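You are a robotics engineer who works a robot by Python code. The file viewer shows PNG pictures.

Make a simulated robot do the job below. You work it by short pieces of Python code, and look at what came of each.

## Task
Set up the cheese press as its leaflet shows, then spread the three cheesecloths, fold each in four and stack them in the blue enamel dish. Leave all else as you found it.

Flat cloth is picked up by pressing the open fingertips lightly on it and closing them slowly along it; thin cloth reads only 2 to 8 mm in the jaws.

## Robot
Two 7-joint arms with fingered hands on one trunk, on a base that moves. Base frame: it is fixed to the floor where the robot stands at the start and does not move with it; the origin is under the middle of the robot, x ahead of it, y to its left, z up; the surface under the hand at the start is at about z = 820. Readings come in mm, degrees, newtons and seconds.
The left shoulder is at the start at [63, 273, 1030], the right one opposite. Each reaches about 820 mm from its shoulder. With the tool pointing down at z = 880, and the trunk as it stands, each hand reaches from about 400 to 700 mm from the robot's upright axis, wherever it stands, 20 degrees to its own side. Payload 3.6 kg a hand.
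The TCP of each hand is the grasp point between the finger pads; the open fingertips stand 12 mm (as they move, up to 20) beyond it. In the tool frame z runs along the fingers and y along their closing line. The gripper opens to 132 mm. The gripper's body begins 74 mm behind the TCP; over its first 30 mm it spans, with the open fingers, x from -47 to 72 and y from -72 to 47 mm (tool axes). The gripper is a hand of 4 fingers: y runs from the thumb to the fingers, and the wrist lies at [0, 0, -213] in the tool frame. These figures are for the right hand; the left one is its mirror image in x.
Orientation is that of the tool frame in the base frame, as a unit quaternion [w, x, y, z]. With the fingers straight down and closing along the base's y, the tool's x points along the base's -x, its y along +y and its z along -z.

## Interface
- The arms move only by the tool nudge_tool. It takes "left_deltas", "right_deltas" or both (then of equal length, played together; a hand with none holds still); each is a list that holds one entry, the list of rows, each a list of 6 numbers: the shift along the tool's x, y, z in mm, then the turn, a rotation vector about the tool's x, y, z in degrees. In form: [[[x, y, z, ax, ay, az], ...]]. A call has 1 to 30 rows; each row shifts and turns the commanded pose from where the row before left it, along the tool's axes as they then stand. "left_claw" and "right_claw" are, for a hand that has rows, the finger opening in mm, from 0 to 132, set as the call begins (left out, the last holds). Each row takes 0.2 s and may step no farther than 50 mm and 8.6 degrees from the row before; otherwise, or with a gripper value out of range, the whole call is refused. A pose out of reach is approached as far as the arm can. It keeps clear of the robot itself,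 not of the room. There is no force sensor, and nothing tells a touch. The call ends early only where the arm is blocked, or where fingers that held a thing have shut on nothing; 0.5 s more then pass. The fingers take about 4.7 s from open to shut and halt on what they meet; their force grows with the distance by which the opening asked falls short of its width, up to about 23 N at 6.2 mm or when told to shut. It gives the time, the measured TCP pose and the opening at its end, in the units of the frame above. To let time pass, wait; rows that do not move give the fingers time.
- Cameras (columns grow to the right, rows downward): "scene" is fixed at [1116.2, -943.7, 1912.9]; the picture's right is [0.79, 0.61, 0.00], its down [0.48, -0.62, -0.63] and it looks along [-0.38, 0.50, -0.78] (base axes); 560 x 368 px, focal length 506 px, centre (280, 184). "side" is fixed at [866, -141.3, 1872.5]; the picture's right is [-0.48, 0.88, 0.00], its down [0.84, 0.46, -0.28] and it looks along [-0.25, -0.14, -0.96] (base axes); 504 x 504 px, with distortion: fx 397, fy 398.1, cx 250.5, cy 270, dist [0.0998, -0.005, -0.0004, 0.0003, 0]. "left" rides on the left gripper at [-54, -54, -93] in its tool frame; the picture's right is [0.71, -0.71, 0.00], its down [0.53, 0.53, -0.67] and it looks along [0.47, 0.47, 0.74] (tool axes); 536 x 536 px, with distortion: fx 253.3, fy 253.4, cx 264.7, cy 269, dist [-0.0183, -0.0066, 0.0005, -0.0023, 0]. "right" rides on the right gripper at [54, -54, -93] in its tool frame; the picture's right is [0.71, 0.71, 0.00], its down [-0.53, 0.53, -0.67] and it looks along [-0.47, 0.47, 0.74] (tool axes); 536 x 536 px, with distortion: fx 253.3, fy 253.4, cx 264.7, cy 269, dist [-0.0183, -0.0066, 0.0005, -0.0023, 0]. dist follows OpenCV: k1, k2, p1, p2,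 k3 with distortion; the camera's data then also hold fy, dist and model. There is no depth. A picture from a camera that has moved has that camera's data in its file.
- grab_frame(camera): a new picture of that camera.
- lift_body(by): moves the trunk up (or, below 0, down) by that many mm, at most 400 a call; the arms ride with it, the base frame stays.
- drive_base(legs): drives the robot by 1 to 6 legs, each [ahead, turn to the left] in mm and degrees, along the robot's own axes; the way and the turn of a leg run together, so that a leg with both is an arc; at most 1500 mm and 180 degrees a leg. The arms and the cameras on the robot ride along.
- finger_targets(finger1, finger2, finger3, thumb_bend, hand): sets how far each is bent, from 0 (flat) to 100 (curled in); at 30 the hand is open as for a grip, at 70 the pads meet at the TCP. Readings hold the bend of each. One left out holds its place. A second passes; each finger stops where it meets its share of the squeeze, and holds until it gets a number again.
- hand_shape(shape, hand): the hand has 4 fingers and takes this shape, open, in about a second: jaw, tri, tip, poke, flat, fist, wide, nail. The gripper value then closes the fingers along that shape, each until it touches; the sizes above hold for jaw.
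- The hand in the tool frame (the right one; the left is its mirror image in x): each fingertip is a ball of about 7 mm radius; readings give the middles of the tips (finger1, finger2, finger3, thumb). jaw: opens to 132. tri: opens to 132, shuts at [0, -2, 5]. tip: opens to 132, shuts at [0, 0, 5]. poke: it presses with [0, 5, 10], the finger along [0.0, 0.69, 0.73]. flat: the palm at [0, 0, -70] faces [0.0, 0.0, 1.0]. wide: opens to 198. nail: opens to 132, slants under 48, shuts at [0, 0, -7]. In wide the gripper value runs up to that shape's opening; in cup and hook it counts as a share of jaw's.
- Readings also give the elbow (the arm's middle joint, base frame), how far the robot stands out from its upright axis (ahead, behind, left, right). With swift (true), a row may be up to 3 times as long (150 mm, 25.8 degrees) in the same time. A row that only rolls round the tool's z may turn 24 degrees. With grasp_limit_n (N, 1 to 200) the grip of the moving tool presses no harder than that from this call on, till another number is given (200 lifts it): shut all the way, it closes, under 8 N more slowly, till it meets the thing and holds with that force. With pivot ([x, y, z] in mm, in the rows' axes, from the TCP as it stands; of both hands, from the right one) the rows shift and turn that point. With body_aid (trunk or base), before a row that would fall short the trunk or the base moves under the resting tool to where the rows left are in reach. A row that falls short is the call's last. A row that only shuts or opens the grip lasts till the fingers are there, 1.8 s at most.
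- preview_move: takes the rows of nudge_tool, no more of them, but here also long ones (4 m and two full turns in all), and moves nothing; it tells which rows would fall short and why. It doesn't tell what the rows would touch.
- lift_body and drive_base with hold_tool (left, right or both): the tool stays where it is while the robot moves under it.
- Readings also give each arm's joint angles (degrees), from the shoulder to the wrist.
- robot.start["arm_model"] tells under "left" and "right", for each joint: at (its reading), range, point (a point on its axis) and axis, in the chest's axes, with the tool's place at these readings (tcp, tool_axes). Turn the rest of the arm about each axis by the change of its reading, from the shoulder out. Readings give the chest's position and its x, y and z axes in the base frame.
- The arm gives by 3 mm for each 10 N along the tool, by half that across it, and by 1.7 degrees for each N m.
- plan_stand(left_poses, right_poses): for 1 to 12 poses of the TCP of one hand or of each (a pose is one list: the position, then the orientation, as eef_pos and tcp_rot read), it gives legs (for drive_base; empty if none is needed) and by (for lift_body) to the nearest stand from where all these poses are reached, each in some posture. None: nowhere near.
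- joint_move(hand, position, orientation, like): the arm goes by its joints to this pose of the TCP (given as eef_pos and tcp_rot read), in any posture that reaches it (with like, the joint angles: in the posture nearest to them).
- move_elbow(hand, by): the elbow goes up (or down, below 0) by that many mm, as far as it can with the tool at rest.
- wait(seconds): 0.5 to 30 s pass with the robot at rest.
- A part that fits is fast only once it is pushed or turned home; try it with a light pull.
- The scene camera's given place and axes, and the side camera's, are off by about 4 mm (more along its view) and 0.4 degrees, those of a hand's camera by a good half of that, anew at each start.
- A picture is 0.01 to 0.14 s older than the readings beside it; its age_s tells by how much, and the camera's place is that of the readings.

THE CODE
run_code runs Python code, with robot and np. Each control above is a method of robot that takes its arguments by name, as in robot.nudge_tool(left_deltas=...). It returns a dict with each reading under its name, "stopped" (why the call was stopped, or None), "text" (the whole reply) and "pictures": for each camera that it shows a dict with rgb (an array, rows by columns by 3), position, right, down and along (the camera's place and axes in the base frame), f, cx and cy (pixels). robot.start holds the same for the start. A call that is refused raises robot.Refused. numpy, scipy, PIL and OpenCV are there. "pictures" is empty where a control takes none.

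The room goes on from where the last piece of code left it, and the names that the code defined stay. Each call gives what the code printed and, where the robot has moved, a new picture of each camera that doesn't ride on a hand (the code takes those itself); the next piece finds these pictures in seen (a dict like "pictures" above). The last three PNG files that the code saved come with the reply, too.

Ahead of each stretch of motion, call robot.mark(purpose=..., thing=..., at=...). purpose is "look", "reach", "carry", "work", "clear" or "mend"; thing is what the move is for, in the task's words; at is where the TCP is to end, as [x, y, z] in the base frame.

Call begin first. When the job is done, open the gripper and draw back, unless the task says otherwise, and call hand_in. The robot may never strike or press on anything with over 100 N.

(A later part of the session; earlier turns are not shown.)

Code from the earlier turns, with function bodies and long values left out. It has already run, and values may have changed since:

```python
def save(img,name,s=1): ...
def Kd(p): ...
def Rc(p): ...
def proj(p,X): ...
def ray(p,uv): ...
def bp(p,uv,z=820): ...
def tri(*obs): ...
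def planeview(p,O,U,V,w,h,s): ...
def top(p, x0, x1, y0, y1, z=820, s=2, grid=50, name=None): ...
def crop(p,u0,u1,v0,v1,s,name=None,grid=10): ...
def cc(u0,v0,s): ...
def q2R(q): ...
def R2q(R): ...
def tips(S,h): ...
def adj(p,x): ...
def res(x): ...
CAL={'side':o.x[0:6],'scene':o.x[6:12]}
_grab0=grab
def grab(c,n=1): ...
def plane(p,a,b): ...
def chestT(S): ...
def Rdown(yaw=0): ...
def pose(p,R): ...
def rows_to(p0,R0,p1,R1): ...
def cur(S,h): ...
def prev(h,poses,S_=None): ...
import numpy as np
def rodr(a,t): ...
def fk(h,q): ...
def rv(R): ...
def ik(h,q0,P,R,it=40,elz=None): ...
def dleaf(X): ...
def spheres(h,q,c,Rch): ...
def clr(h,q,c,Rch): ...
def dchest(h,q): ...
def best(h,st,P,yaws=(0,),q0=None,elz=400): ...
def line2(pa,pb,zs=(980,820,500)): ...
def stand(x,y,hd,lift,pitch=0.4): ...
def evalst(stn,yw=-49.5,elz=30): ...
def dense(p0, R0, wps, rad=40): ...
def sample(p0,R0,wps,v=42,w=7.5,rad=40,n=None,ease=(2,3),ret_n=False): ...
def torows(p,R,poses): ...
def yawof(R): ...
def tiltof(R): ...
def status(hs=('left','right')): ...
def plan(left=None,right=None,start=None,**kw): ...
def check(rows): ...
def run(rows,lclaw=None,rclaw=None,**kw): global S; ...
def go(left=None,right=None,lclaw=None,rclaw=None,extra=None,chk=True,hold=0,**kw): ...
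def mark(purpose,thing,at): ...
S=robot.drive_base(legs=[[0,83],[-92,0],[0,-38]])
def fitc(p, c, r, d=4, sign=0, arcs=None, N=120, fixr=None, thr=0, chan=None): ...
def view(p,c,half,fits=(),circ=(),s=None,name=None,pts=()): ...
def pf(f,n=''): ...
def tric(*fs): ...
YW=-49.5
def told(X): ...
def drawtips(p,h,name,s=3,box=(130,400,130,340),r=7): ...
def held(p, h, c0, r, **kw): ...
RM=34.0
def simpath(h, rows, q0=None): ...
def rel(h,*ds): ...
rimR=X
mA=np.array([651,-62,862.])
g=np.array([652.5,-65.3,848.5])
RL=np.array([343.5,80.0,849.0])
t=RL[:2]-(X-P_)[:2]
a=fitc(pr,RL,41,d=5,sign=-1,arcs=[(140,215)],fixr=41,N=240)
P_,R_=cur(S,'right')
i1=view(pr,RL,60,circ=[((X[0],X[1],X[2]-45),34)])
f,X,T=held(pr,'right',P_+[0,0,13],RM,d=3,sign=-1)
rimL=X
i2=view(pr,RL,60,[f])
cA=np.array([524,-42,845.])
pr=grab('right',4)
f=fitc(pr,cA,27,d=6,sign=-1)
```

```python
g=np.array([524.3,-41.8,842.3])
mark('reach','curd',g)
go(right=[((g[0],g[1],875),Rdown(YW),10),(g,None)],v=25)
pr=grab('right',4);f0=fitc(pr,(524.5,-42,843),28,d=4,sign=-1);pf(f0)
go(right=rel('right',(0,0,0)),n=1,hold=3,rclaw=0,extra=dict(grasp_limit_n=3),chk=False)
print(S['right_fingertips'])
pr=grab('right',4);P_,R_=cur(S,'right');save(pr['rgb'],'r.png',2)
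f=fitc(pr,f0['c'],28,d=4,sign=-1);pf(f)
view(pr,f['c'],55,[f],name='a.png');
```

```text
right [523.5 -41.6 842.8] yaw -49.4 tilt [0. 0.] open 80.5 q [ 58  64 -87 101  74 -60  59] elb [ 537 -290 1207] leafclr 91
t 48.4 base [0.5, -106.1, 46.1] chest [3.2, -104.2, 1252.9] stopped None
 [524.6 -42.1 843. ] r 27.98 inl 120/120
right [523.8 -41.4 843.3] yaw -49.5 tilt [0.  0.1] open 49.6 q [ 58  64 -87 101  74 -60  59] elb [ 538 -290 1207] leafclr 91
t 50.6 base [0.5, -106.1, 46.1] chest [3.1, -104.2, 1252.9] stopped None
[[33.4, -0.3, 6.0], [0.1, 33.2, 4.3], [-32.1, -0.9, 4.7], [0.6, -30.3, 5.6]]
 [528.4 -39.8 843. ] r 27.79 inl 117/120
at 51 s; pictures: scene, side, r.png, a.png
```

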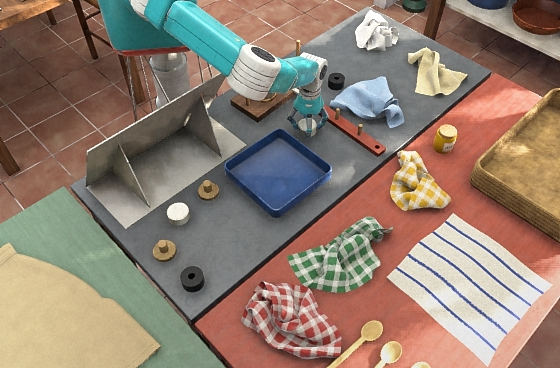

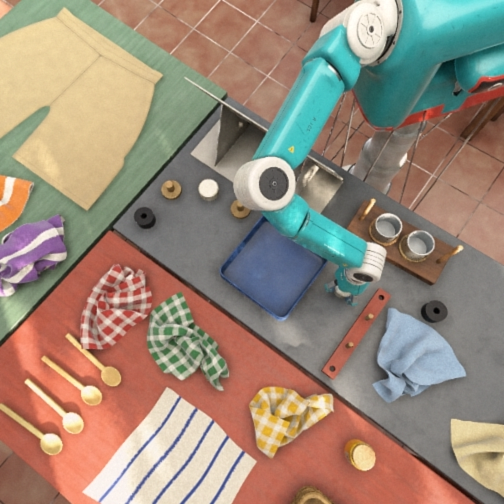

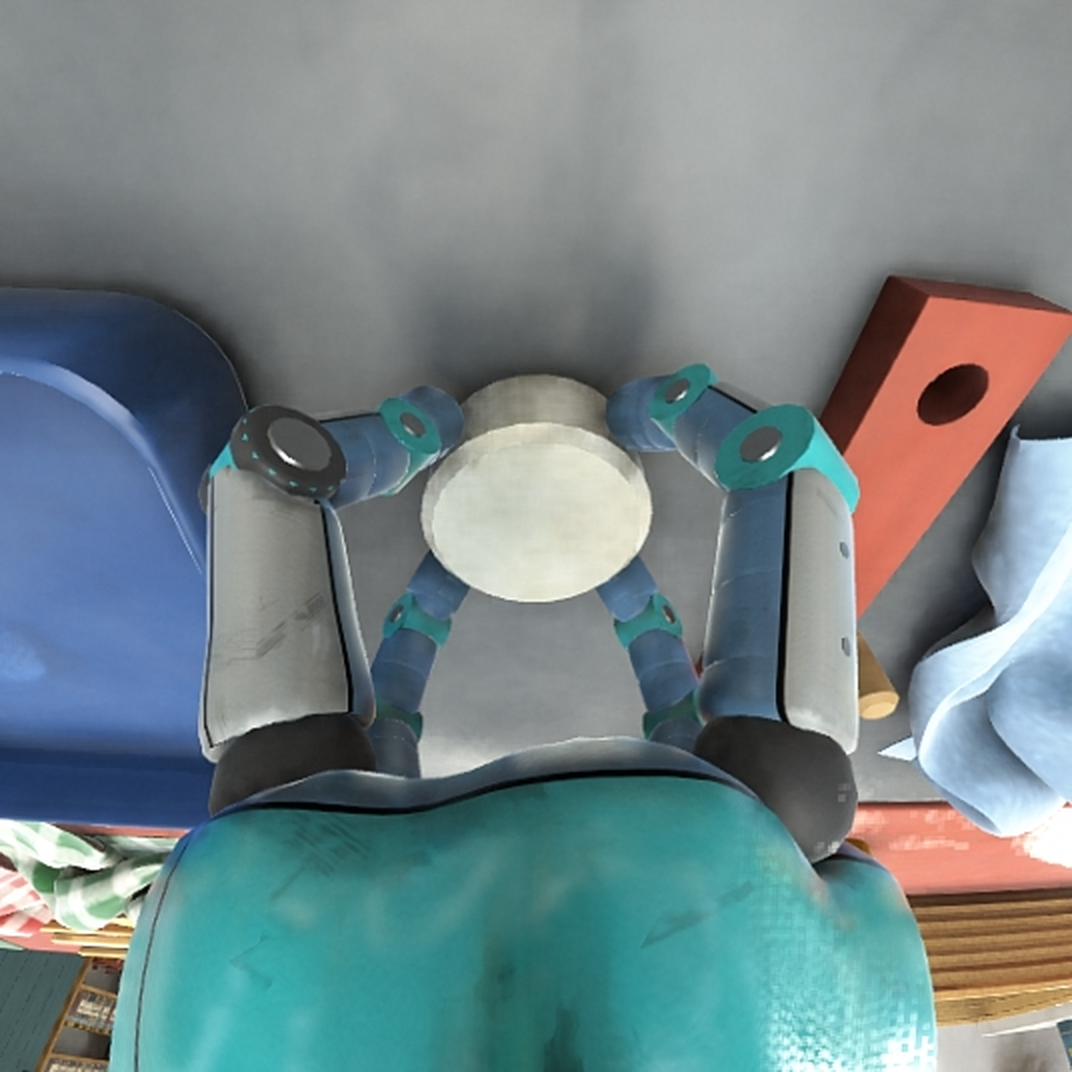

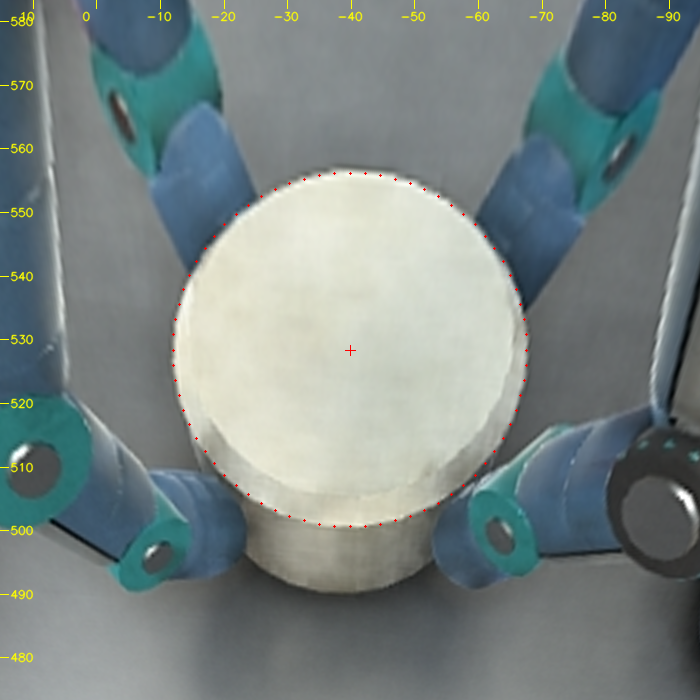

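```python
RC=27.9
f,X,T=held(pr,'right',f['c'],RC,d=3,sign=-1);dX=X-P_;print(dX)
t=rimL[:2]-dX[:2]
mark('carry','curd',(t[0],t[1],900))
go(right=[((P_[0],P_[1],990),None,50),((t[0],t[1],1010),Rdown(YW),25),((t[0],t[1],928),None)],v=36)
pr=grab('right',4);save(pr['rgb'],'r.png',2)
P_,R_=cur(S,'right')
f,X,T=held(pr,'right',P_+dX,RC,d=3,sign=-1);pf(f);print(X,T,X-P_)
a=fitc(pr,rimL,34,d=4,sign=-1,arcs=[(135,220)],fixr=34,N=240);pf(a)
save(np.hstack([view(pr,rimL,60,[a],circ=[((X[0],X[1],X[2]-23),RC)]),view(pr,f['c'],50,[f])]),'a.png')
```

```text
[ 4.93034214  1.57622255 -0.7062606 ]
right [337.8  79.1 926.4] yaw -49.5 tilt [-0.1  0. ] open 49.4 q [ 75  40 -87 112  76 -75  94] elb [ 511 -139 1222] leafclr 97
t 53.8 base [0.5, -106.1, 46.1] chest [3.2, -104.2, 1252.5] stopped None
 [342.4  80.7 925.7] r 27.90 inl 109/120
[342.44901868  80.72275091 925.67730912] [-1.7832659   4.59095271  0.71560687] [ 4.64901868  1.62275091 -0.72269088]
 [343.1  80.2 886.3] r 34.00 inl 57/57
at 54 s; pictures: scene, side, r.png, a.png
```

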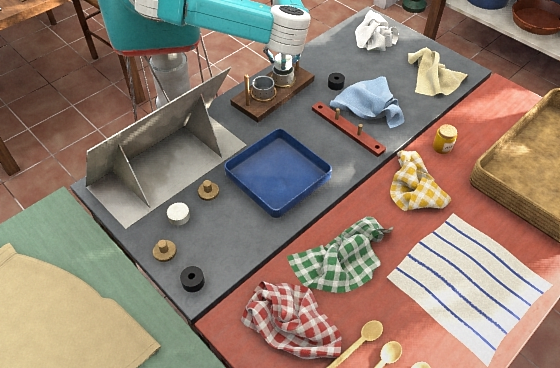

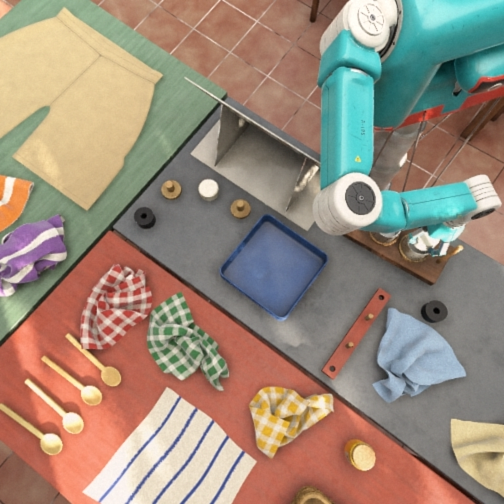

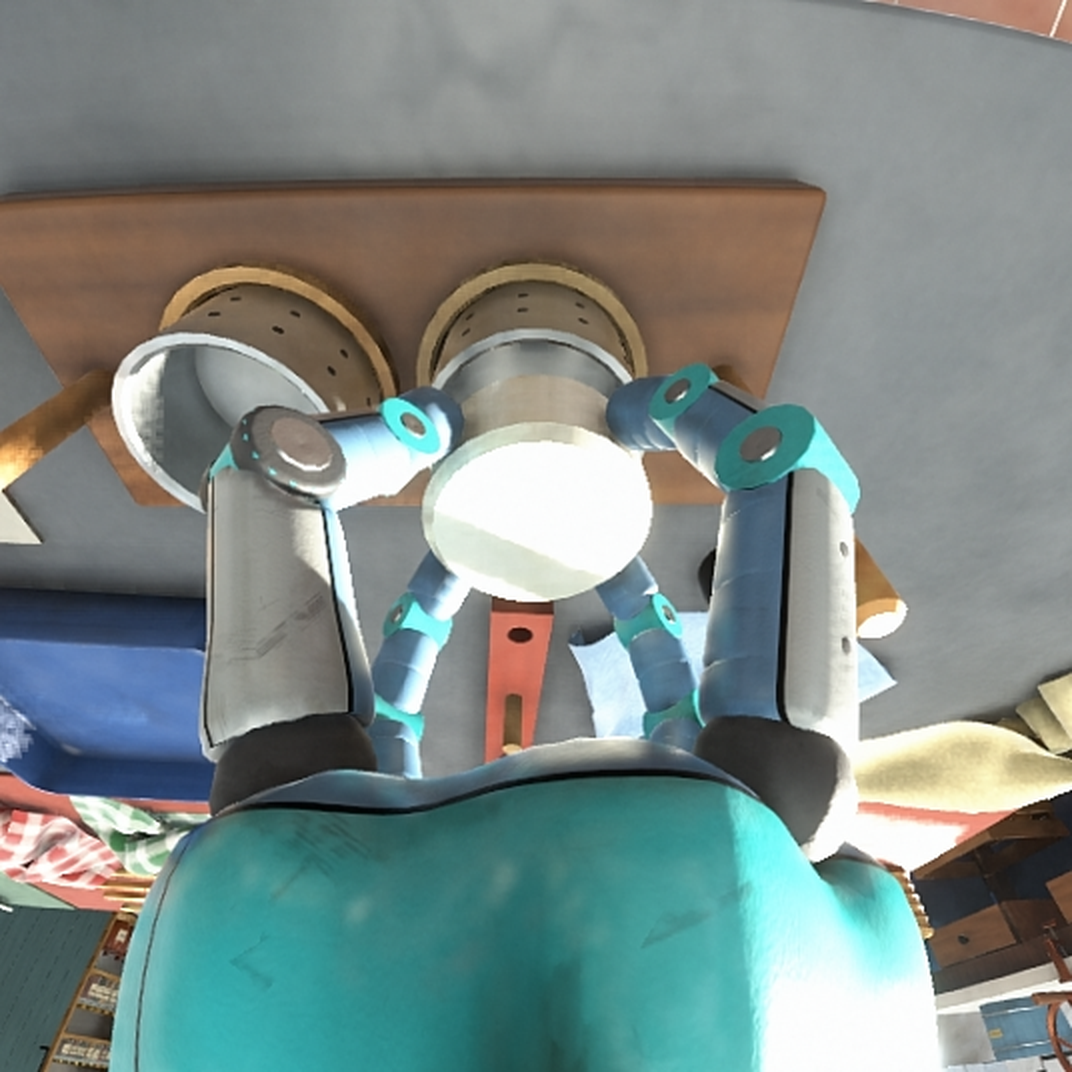

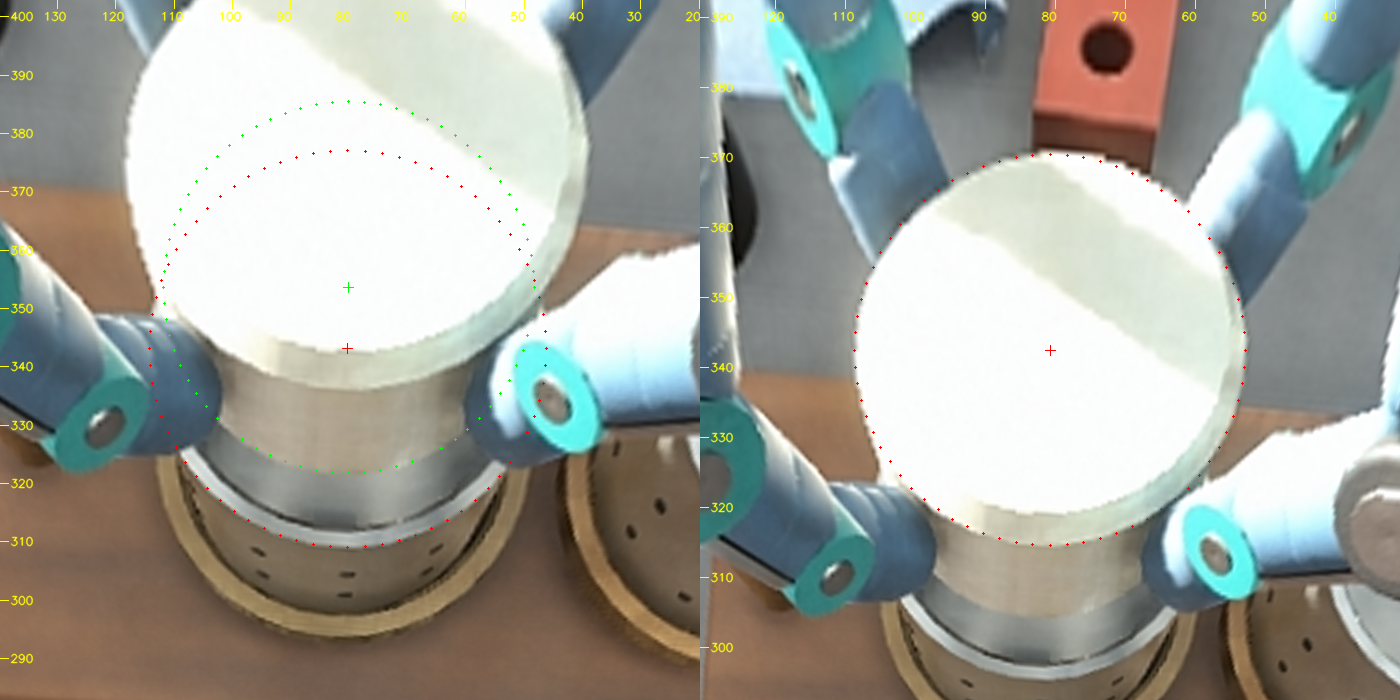

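```python
go(right=rel('right',(0.6,-0.5,-8),(0.6,-0.5,-26)),v=7,chk=False)
pr=grab('right',4);P_,R_=cur(S,'right')
f,X,T=held(pr,'right',P_+dX,RC,d=3,sign=-1);print(X,T)
i1=view(pr,rimL,60)
assert abs(T[2]-0.7)<2
mark('clear','curd',(P_[0],P_[1],1000))
go(right=rel('right',(0,0,0)),n=1,hold=2,rclaw=80,chk=False)
pr=grab('right',4)
i2=view(pr,rimL,60);save(np.hstack([i1,i2]),'b.png')
wp=[((P_[0],P_[1],1005),None,25),((560,-70,1010),Rdown(YW),110),((570,-480,970),Rdown(-70),50),((505,-503,925),Rdown(-80))]
rows=plan(right=wp);print(simpath('right',rows['right']),check(rows))
```

```text
right [338.5  78.7 902.7] yaw -49.5 tilt [-0.   0.3] open 49.4 q [ 73  39 -89 110  73 -73  94] elb [ 508 -139 1207] leafclr 88
t 55.3 base [0.5, -106.1, 46.1] chest [2.9, -104.3, 1252.5] stopped None
[343.308395    80.41784743 902.01252773] [-1.81543244  4.77139348  0.69447079]
right [338.8  78.2 901.4] yaw -49.5 tilt [-0.1  0.2] open 80.3 q [ 73  39 -89 110  73 -73  94] elb [ 508 -139 1206] leafclr 87
t 56.9 base [0.5, -106.1, 46.1] chest [3.1, -104.2, 1252.5] stopped None
([(92, 0), (105, 0), (120, 0), (129, 0), (130, 0), (132, 0), (134, 0), (136, 0), (122, 0), (104, 0), (90, 0), (80, 0), (82, 0), (88, 0), (94, 0), (100, 0), (107, 0), (113, 0), (109, 0), (94, 0), (85, 0), (82, 0)], array([  48.,  128., -119.,  113.,  113.,  -24.,    8.])) (True, 'every row is in reach')
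at 57 s; pictures: scene, side, b.png
```

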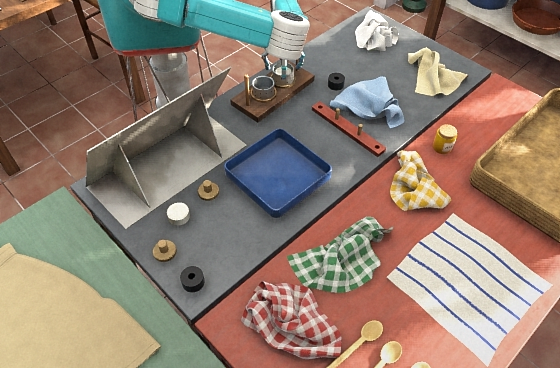

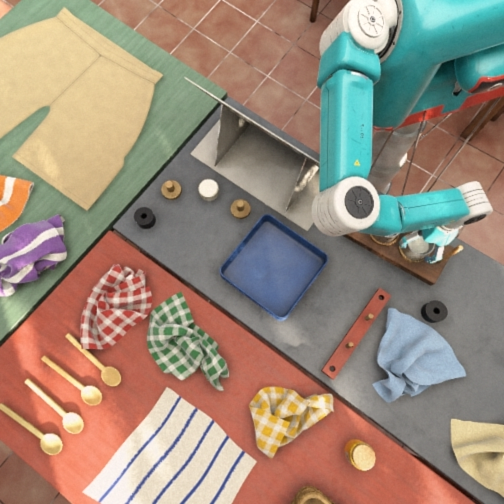

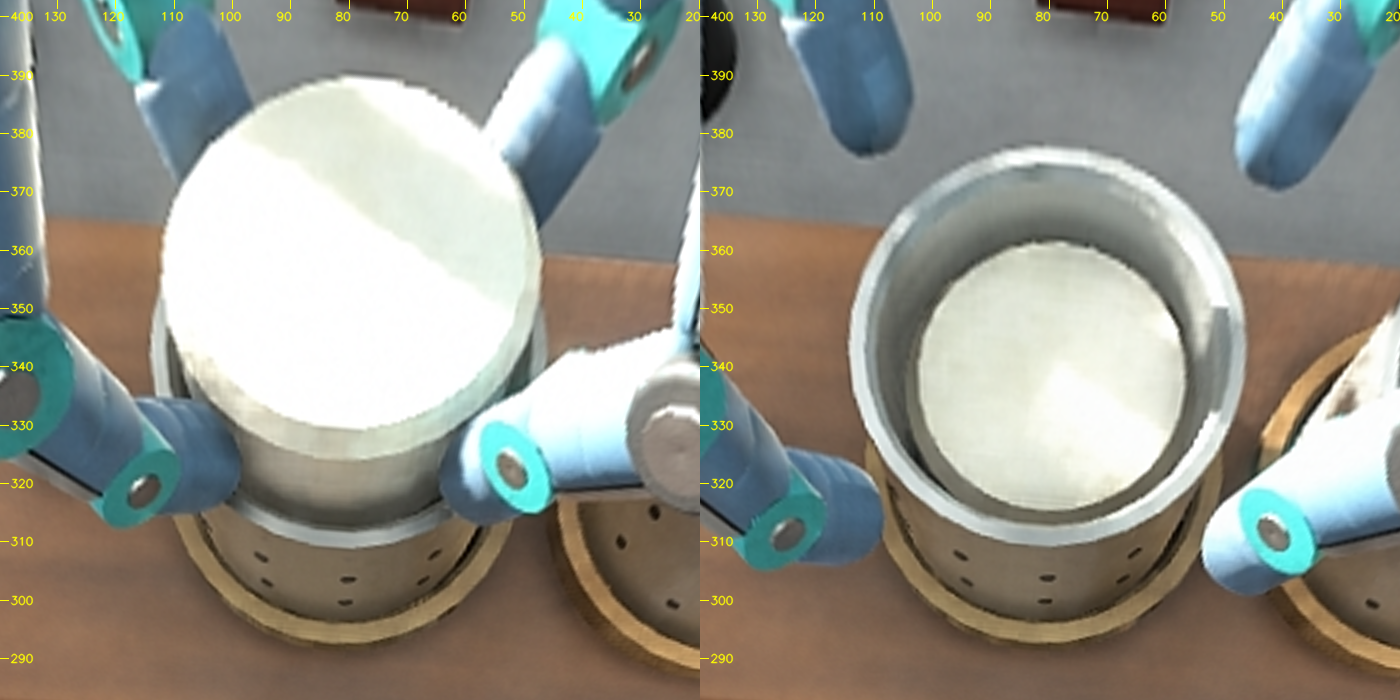

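```python
HCAL={'right':np.array([1.8,-1.8,-3.5]),'left':np.zeros(3)}
def grab(c,n=1):
    p=_grab0(c,n)
    if c in CAL: return adj(p,CAL[c])
    p['position']=p['position']+cur(S,c)[1]@HCAL[c];return p
sh=Rdown(YW)@HCAL['right'];print(sh)
rimL=np.array([343.1,80.1,886.3])+sh;rimR=rimR+sh
mark('reach','curd',(452,-505,846))
go(right=wp)
pr=grab('right',4);save(pr['rgb'],'r.png',2)
f=fitc(pr,(453,-505,846.5),RC,d=7,sign=-1);pf(f)
view(pr,f['c'],55,[f],name='a.png');
```

```text
[-2.53773723  0.19972425  3.5       ]
right [ 503.5 -503.   926.2] yaw -80.1 tilt [0.3 0. ] open 80.3 q [  50  129 -120  114  111  -25    9] elb [ 368 -520 1397] leafclr 78
t 61.7 base [0.5, -106.1, 46.1] chest [2.6, -104.8, 1253.2] stopped None
 [ 449.8 -510.   846.5] r 28.12 inl 118/120
at 62 s; pictures: scene, side, r.png, a.png
```

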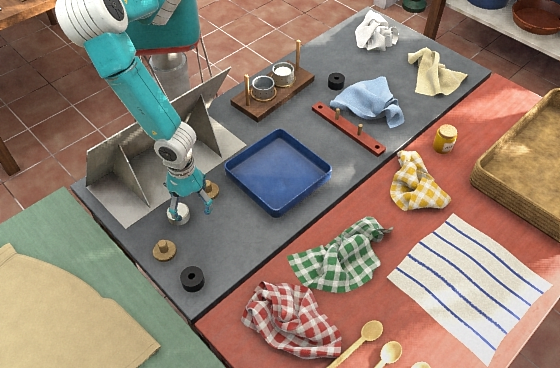

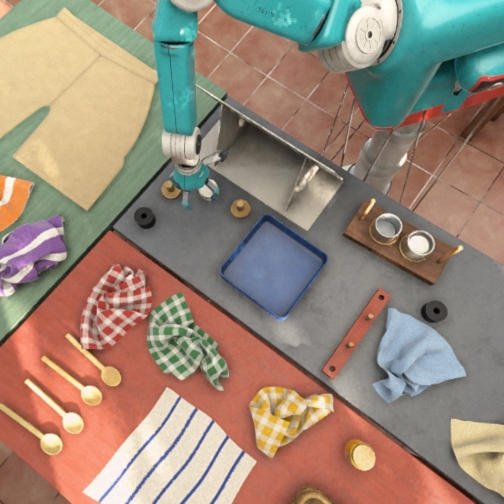

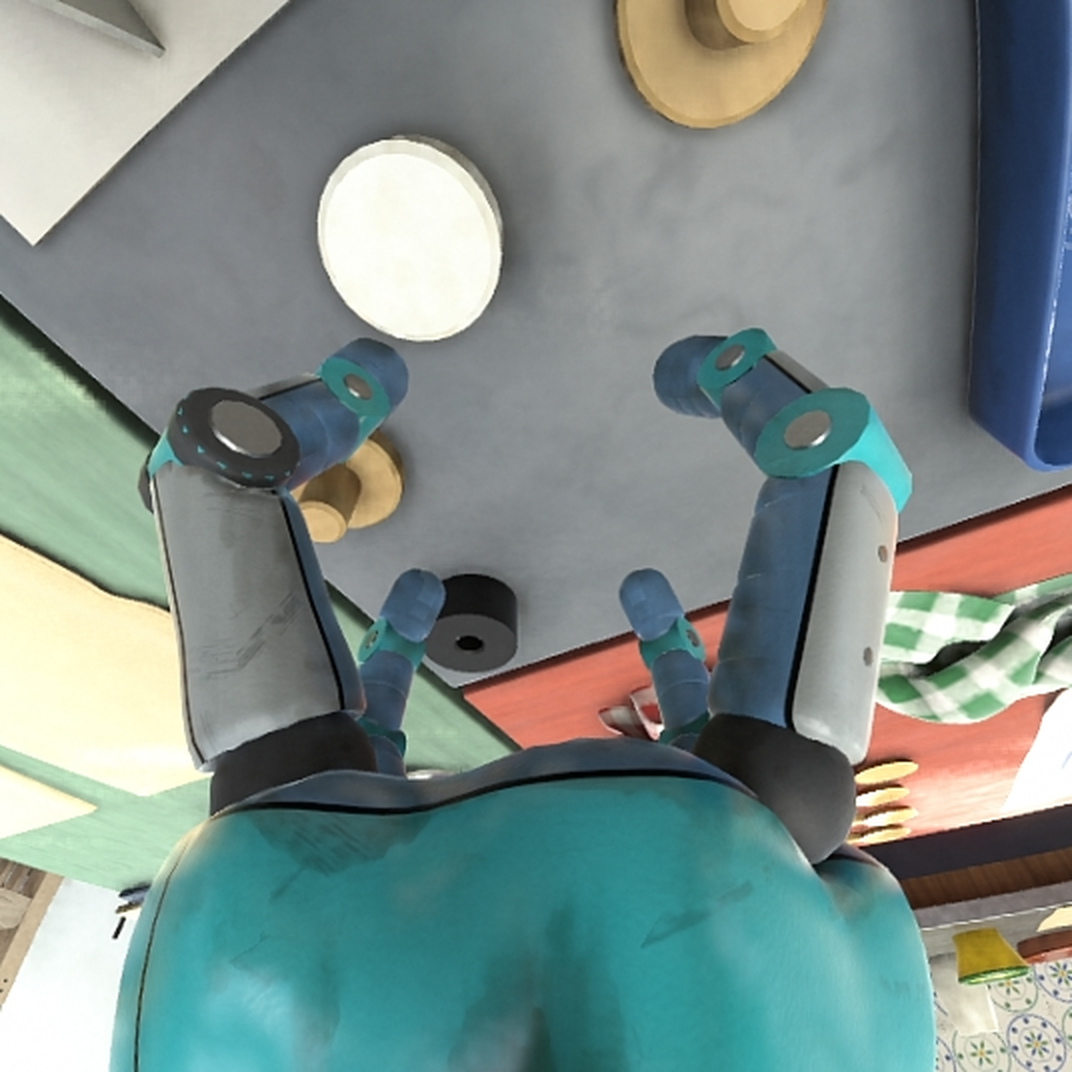

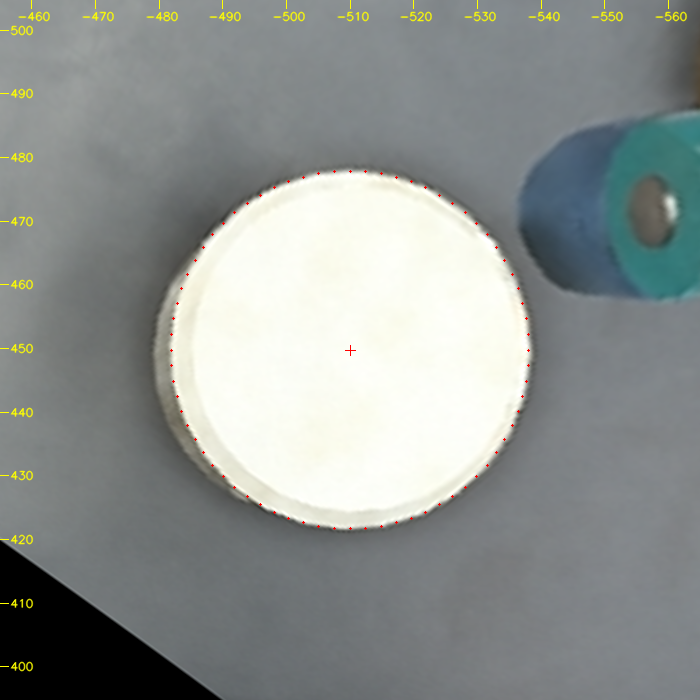

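```python
f,X,T=held(pr,'right',f['c'],RC,d=3,sign=-1);print(X)
g=np.array([X[0],X[1],846.0])
wp=[((g[0],g[1],885),Rdown(-80),20),(g,None)]
rows=plan(right=wp,v=25);sp=simpath('right',rows['right']);print(sp)
assert min(a for a,b in sp[0])>20
go(right=wp,v=25)
pr=grab('right',4);save(pr['rgb'],'r.png',2)
f,X,T=held(pr,'right',X,RC,d=5,sign=-1);pf(f);print(X,T)
```

```text
[ 449.68571006 -509.56729467  847.87362663]
([(76, 0), (70, 0), (60, 0), (44, 0), (41, 0), (43, 0), (44, 0)], array([  53.,  114., -142.,  113.,   59.,   -3.,   63.]))
right [ 450.4 -509.4  845.9] yaw -79.9 tilt [-0.4 -0.1] open 80.3 q [  46  114 -135  113   69   -3   53] elb [ 427 -501 1349] leafclr 45
t 63.8 base [0.5, -106.1, 46.1] chest [2.8, -104.6, 1253.2] stopped None
 [ 448.6 -506.6  847.9] r 27.59 inl 120/120
[ 449.30502734 -507.03433622  846.78751656] [ 2.52078735 -0.66775821 -0.88472933]
at 64 s; pictures: scene, side, r.png
```

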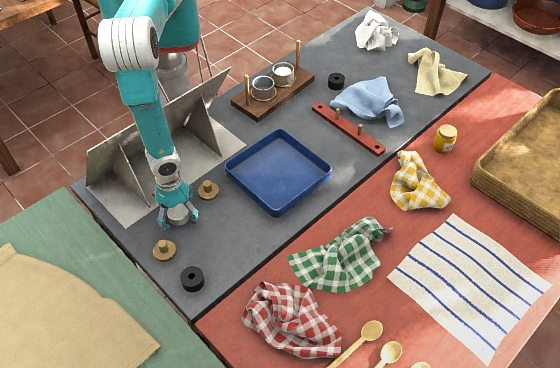

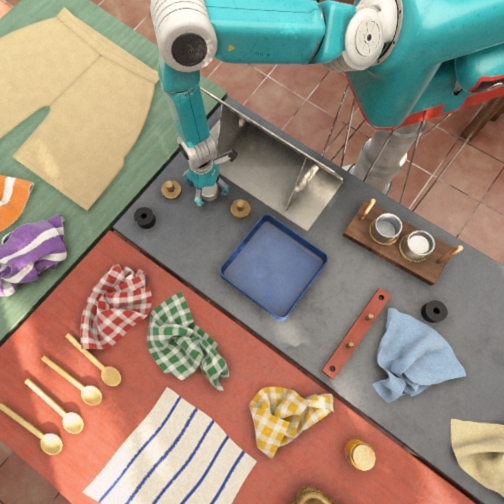

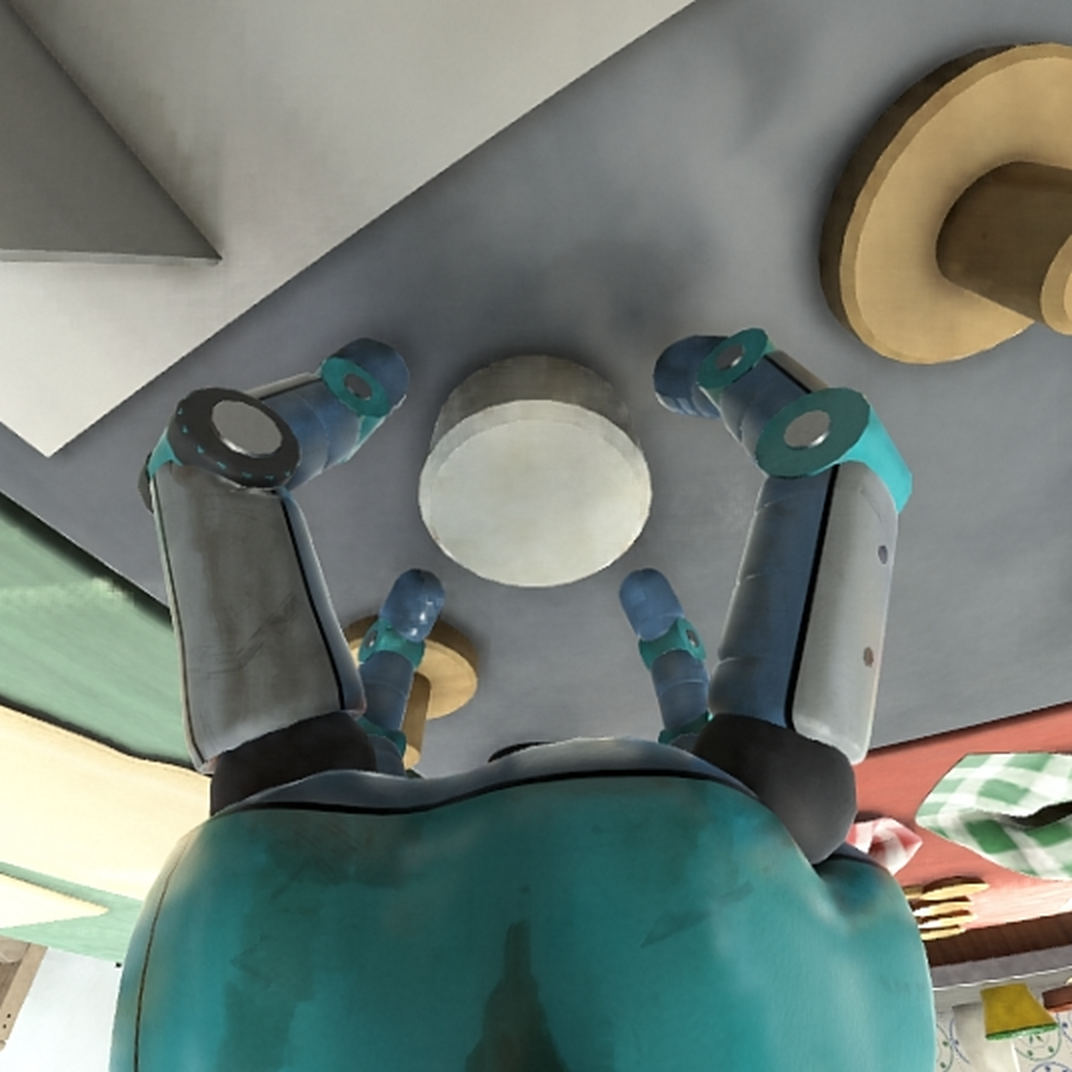

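```python
go(right=rel('right',(-1,2,-1.5)),n=1,hold=3,rclaw=0,extra=dict(grasp_limit_n=3),chk=False)
pr=grab('right',4);P_,R_=cur(S,'right')
f,X,T=held(pr,'right',X,RC,d=5,sign=-1);pf(f);print(T)
assert 45<S['right_opening']<58 and np.abs(T).max()<7
dX=Rdown(YW)@T;t=rimR[:2]-dX[:2]
wp=[((P_[0]+3,P_[1],890),None,25),((560,-480,960),Rdown(-70),50),((555,-50,1005),Rdown(YW),110),((t[0],t[1],1010),Rdown(YW),25),((t[0],t[1],928),None)]
rows=plan(right=wp,v=40);sp=simpath('right',rows['right']);print(sp)
assert min(a for a,b in sp[0])>20
mark('carry','curd',(t[0],t[1],902))
go(right=wp,v=40)
pr=grab('right',4);save(pr['rgb'],'r.png',2)
P_,R_=cur(S,'right')
f,X,T=held(pr,'right',P_+dX,RC,d=3,sign=-1);pf(f);print(X,T,X-P_)
a=fitc(pr,rimR,34,d=4,sign=-1,arcs=[(135,220)],fixr=34,N=240);pf(a)
save(np.hstack([view(pr,rimR,60,[a],circ=[((X[0],X[1],X[2]-23),RC)]),view(pr,f['c'],50,[f])]),'a.png')
```

```text
right [ 449.5 -507.7  845.1] yaw -79.9 tilt [-0.4 -0.1] open 49.4 q [  51  114 -139  113   63   -3   58] elb [ 427 -501 1348] leafclr 44
t 65.0 base [0.5, -106.1, 46.1] chest [2.8, -104.6, 1253.2] stopped None
 [ 452.  -507.4  846.8] r 27.94 inl 112/120
[-0.06129297  2.42808998 -1.83375453]
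([(44, 0), (51, 0), (71, 0), (86, 0), (101, 0), (105, 0), (99, 0), (93, 0), (87, 0), (81, 0), (76, 0), (72, 0), (80, 0), (97, 0), (112, 0), (126, 0), (126, 0), (123, 0), (121, 0), (119, 0), (108, 0), (93, 0), (79, 0), (73, 0)], array([ 64.,  51., -82., 130.,  68., -81.,  99.]))
right [332.6 -12.6 926.2] yaw -49.8 tilt [0.2 0.1] open 50.6 q [ 62  51 -80 130  66 -83  99] elb [ 529 -219 1189] leafclr 69
t 70.3 base [0.5, -106.1, 46.1] chest [3.3, -104.5, 1255.7] stopped None
 [335. -11. 928.] r 27.77 inl 111/120
[335.38236661 -10.99984724 927.59411331] [-0.5751486   3.16166674 -1.38516145] [2.78236661 1.60015276 1.39411331]
 [334.6 -10.5 889.6] r 34.00 inl 57/57
at 70 s; pictures: scene, side, r.png, a.png
```

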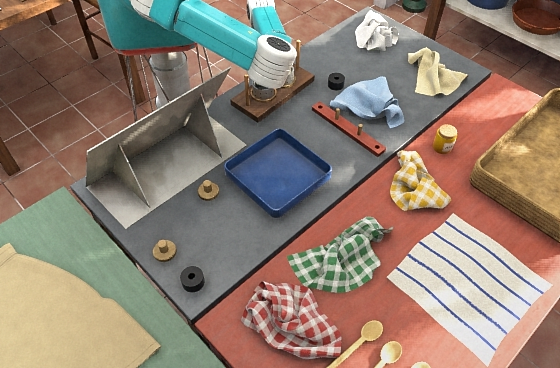

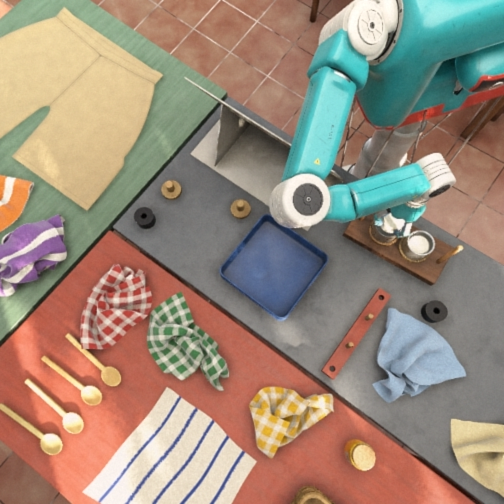

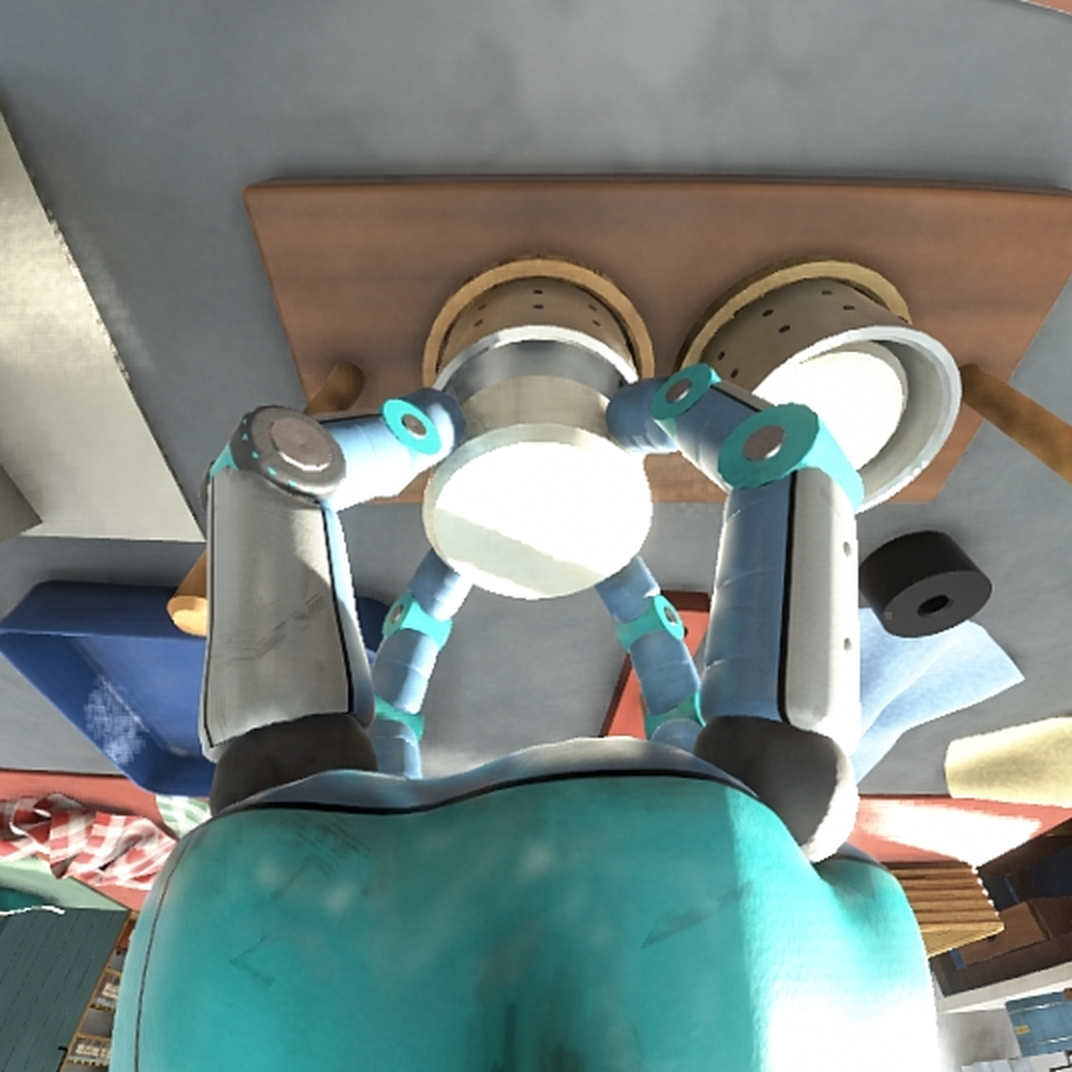

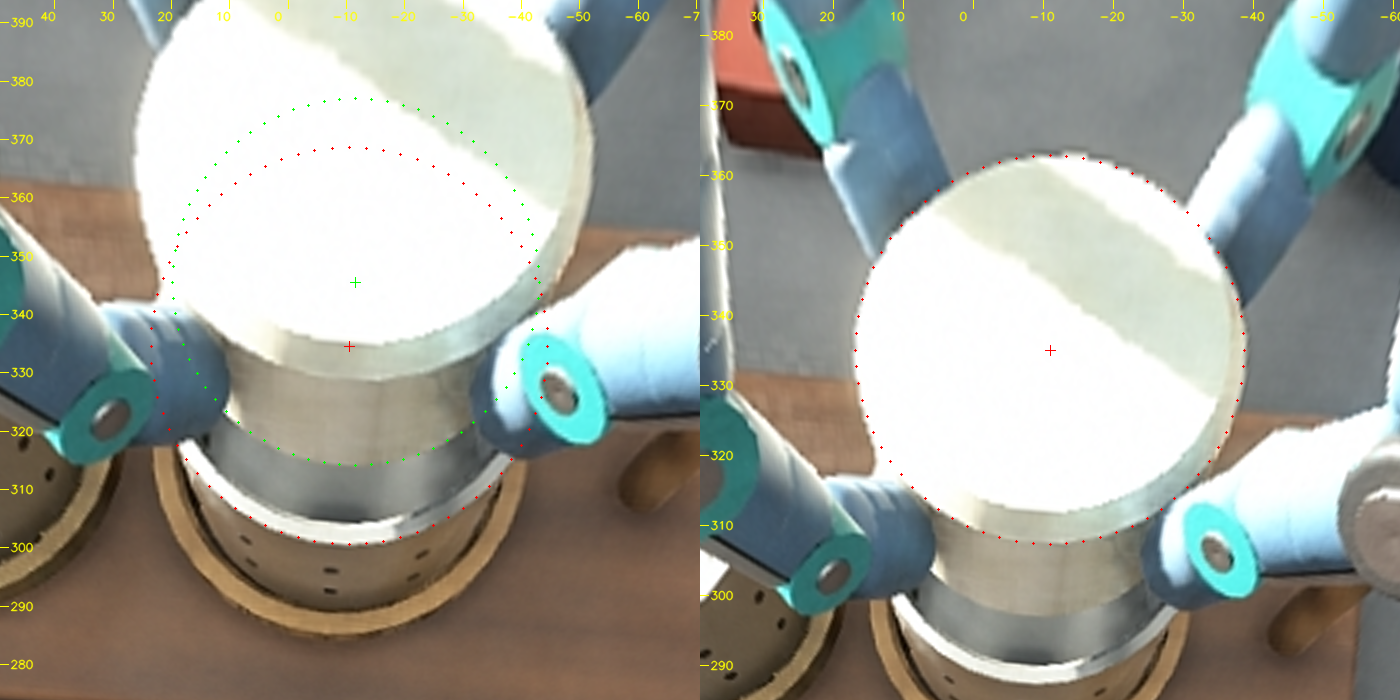

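```python
rimR=a['c'].copy()
go(right=rel('right',(-0.6,0.5,-8),(-0.6,0.5,-23.5)),v=7,chk=False)
pr=grab('right',4);P_,R_=cur(S,'right')
f,X,T=held(pr,'right',P_+dX,RC,d=3,sign=-1);print(X,T)
i1=view(pr,rimR,60)
assert abs(T[2]+1.4)<2
mark('clear','curd',(P_[0],P_[1],1000))
go(right=rel('right',(0,0,0)),n=1,hold=1,rclaw=64,chk=False)
pr=grab('right',4)
i2=view(pr,rimR,60);save(np.hstack([i1,i2]),'b.png')
wp=[((P_[0],P_[1],1010),None,25),((560,-55,1010),Rdown(YW),110),((565,-380,975),Rdown(-70),50),((500,-402,930),Rdown(-80))]
rows=plan(right=wp);sp=simpath('right',rows['right']);print(sp)
assert min(a for a,b in sp[0])>30
mark('reach','follower',(455,-402,855))
go(right=wp,rclaw=56)
pr=grab('right',4);save(pr['rgb'],'r.png',2)
save(np.hstack([view(pr,(454,-402,831),45),view(pr,(454,-402,862),45)]),'a.png')
```

```text
right [331.9 -11.8 903. ] yaw -49.7 tilt [ 0.1 -0. ] open 50.6 q [ 60  49 -82 128  63 -81  98] elb [ 525 -220 1175] leafclr 56
t 71.8 base [0.5, -106.1, 46.1] chest [3.2, -104.3, 1255.7] stopped None
[334.78630357  -9.97379415 904.32485521] [-0.47677442  3.38352973 -1.3211473 ]
right [332.  -11.9 903.4] yaw -49.8 tilt [ 0.1 -0. ] open 63.5 q [ 60  49 -82 128  63 -81  98] elb [ 525 -220 1175] leafclr 56
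t 73.2 base [0.5, -106.1, 46.1] chest [3.1, -104.4, 1255.7] stopped None
([(64, 0), (83, 0), (104, 0), (117, 0), (120, 0), (122, 0), (127, 0), (124, 0), (111, 0), (97, 0), (83, 0), (79, 0), (85, 0), (91, 0), (97, 0), (92, 0), (77, 0), (68, 0), (65, 0)], array([ 32., 124., -93., 127.,  88., -27.,  47.]))
right [ 500.9 -401.4  930.3] yaw -79.8 tilt [0.2 0.1] open 54.6 q [ 35 125 -95 127  88 -28  46] elb [ 400 -498 1399] leafclr 64
t 77.4 base [0.5, -106.1, 46.1] chest [2.8, -104.5, 1252.8] stopped None
at 77 s; pictures: scene, side, b.png, r.png, a.png
```

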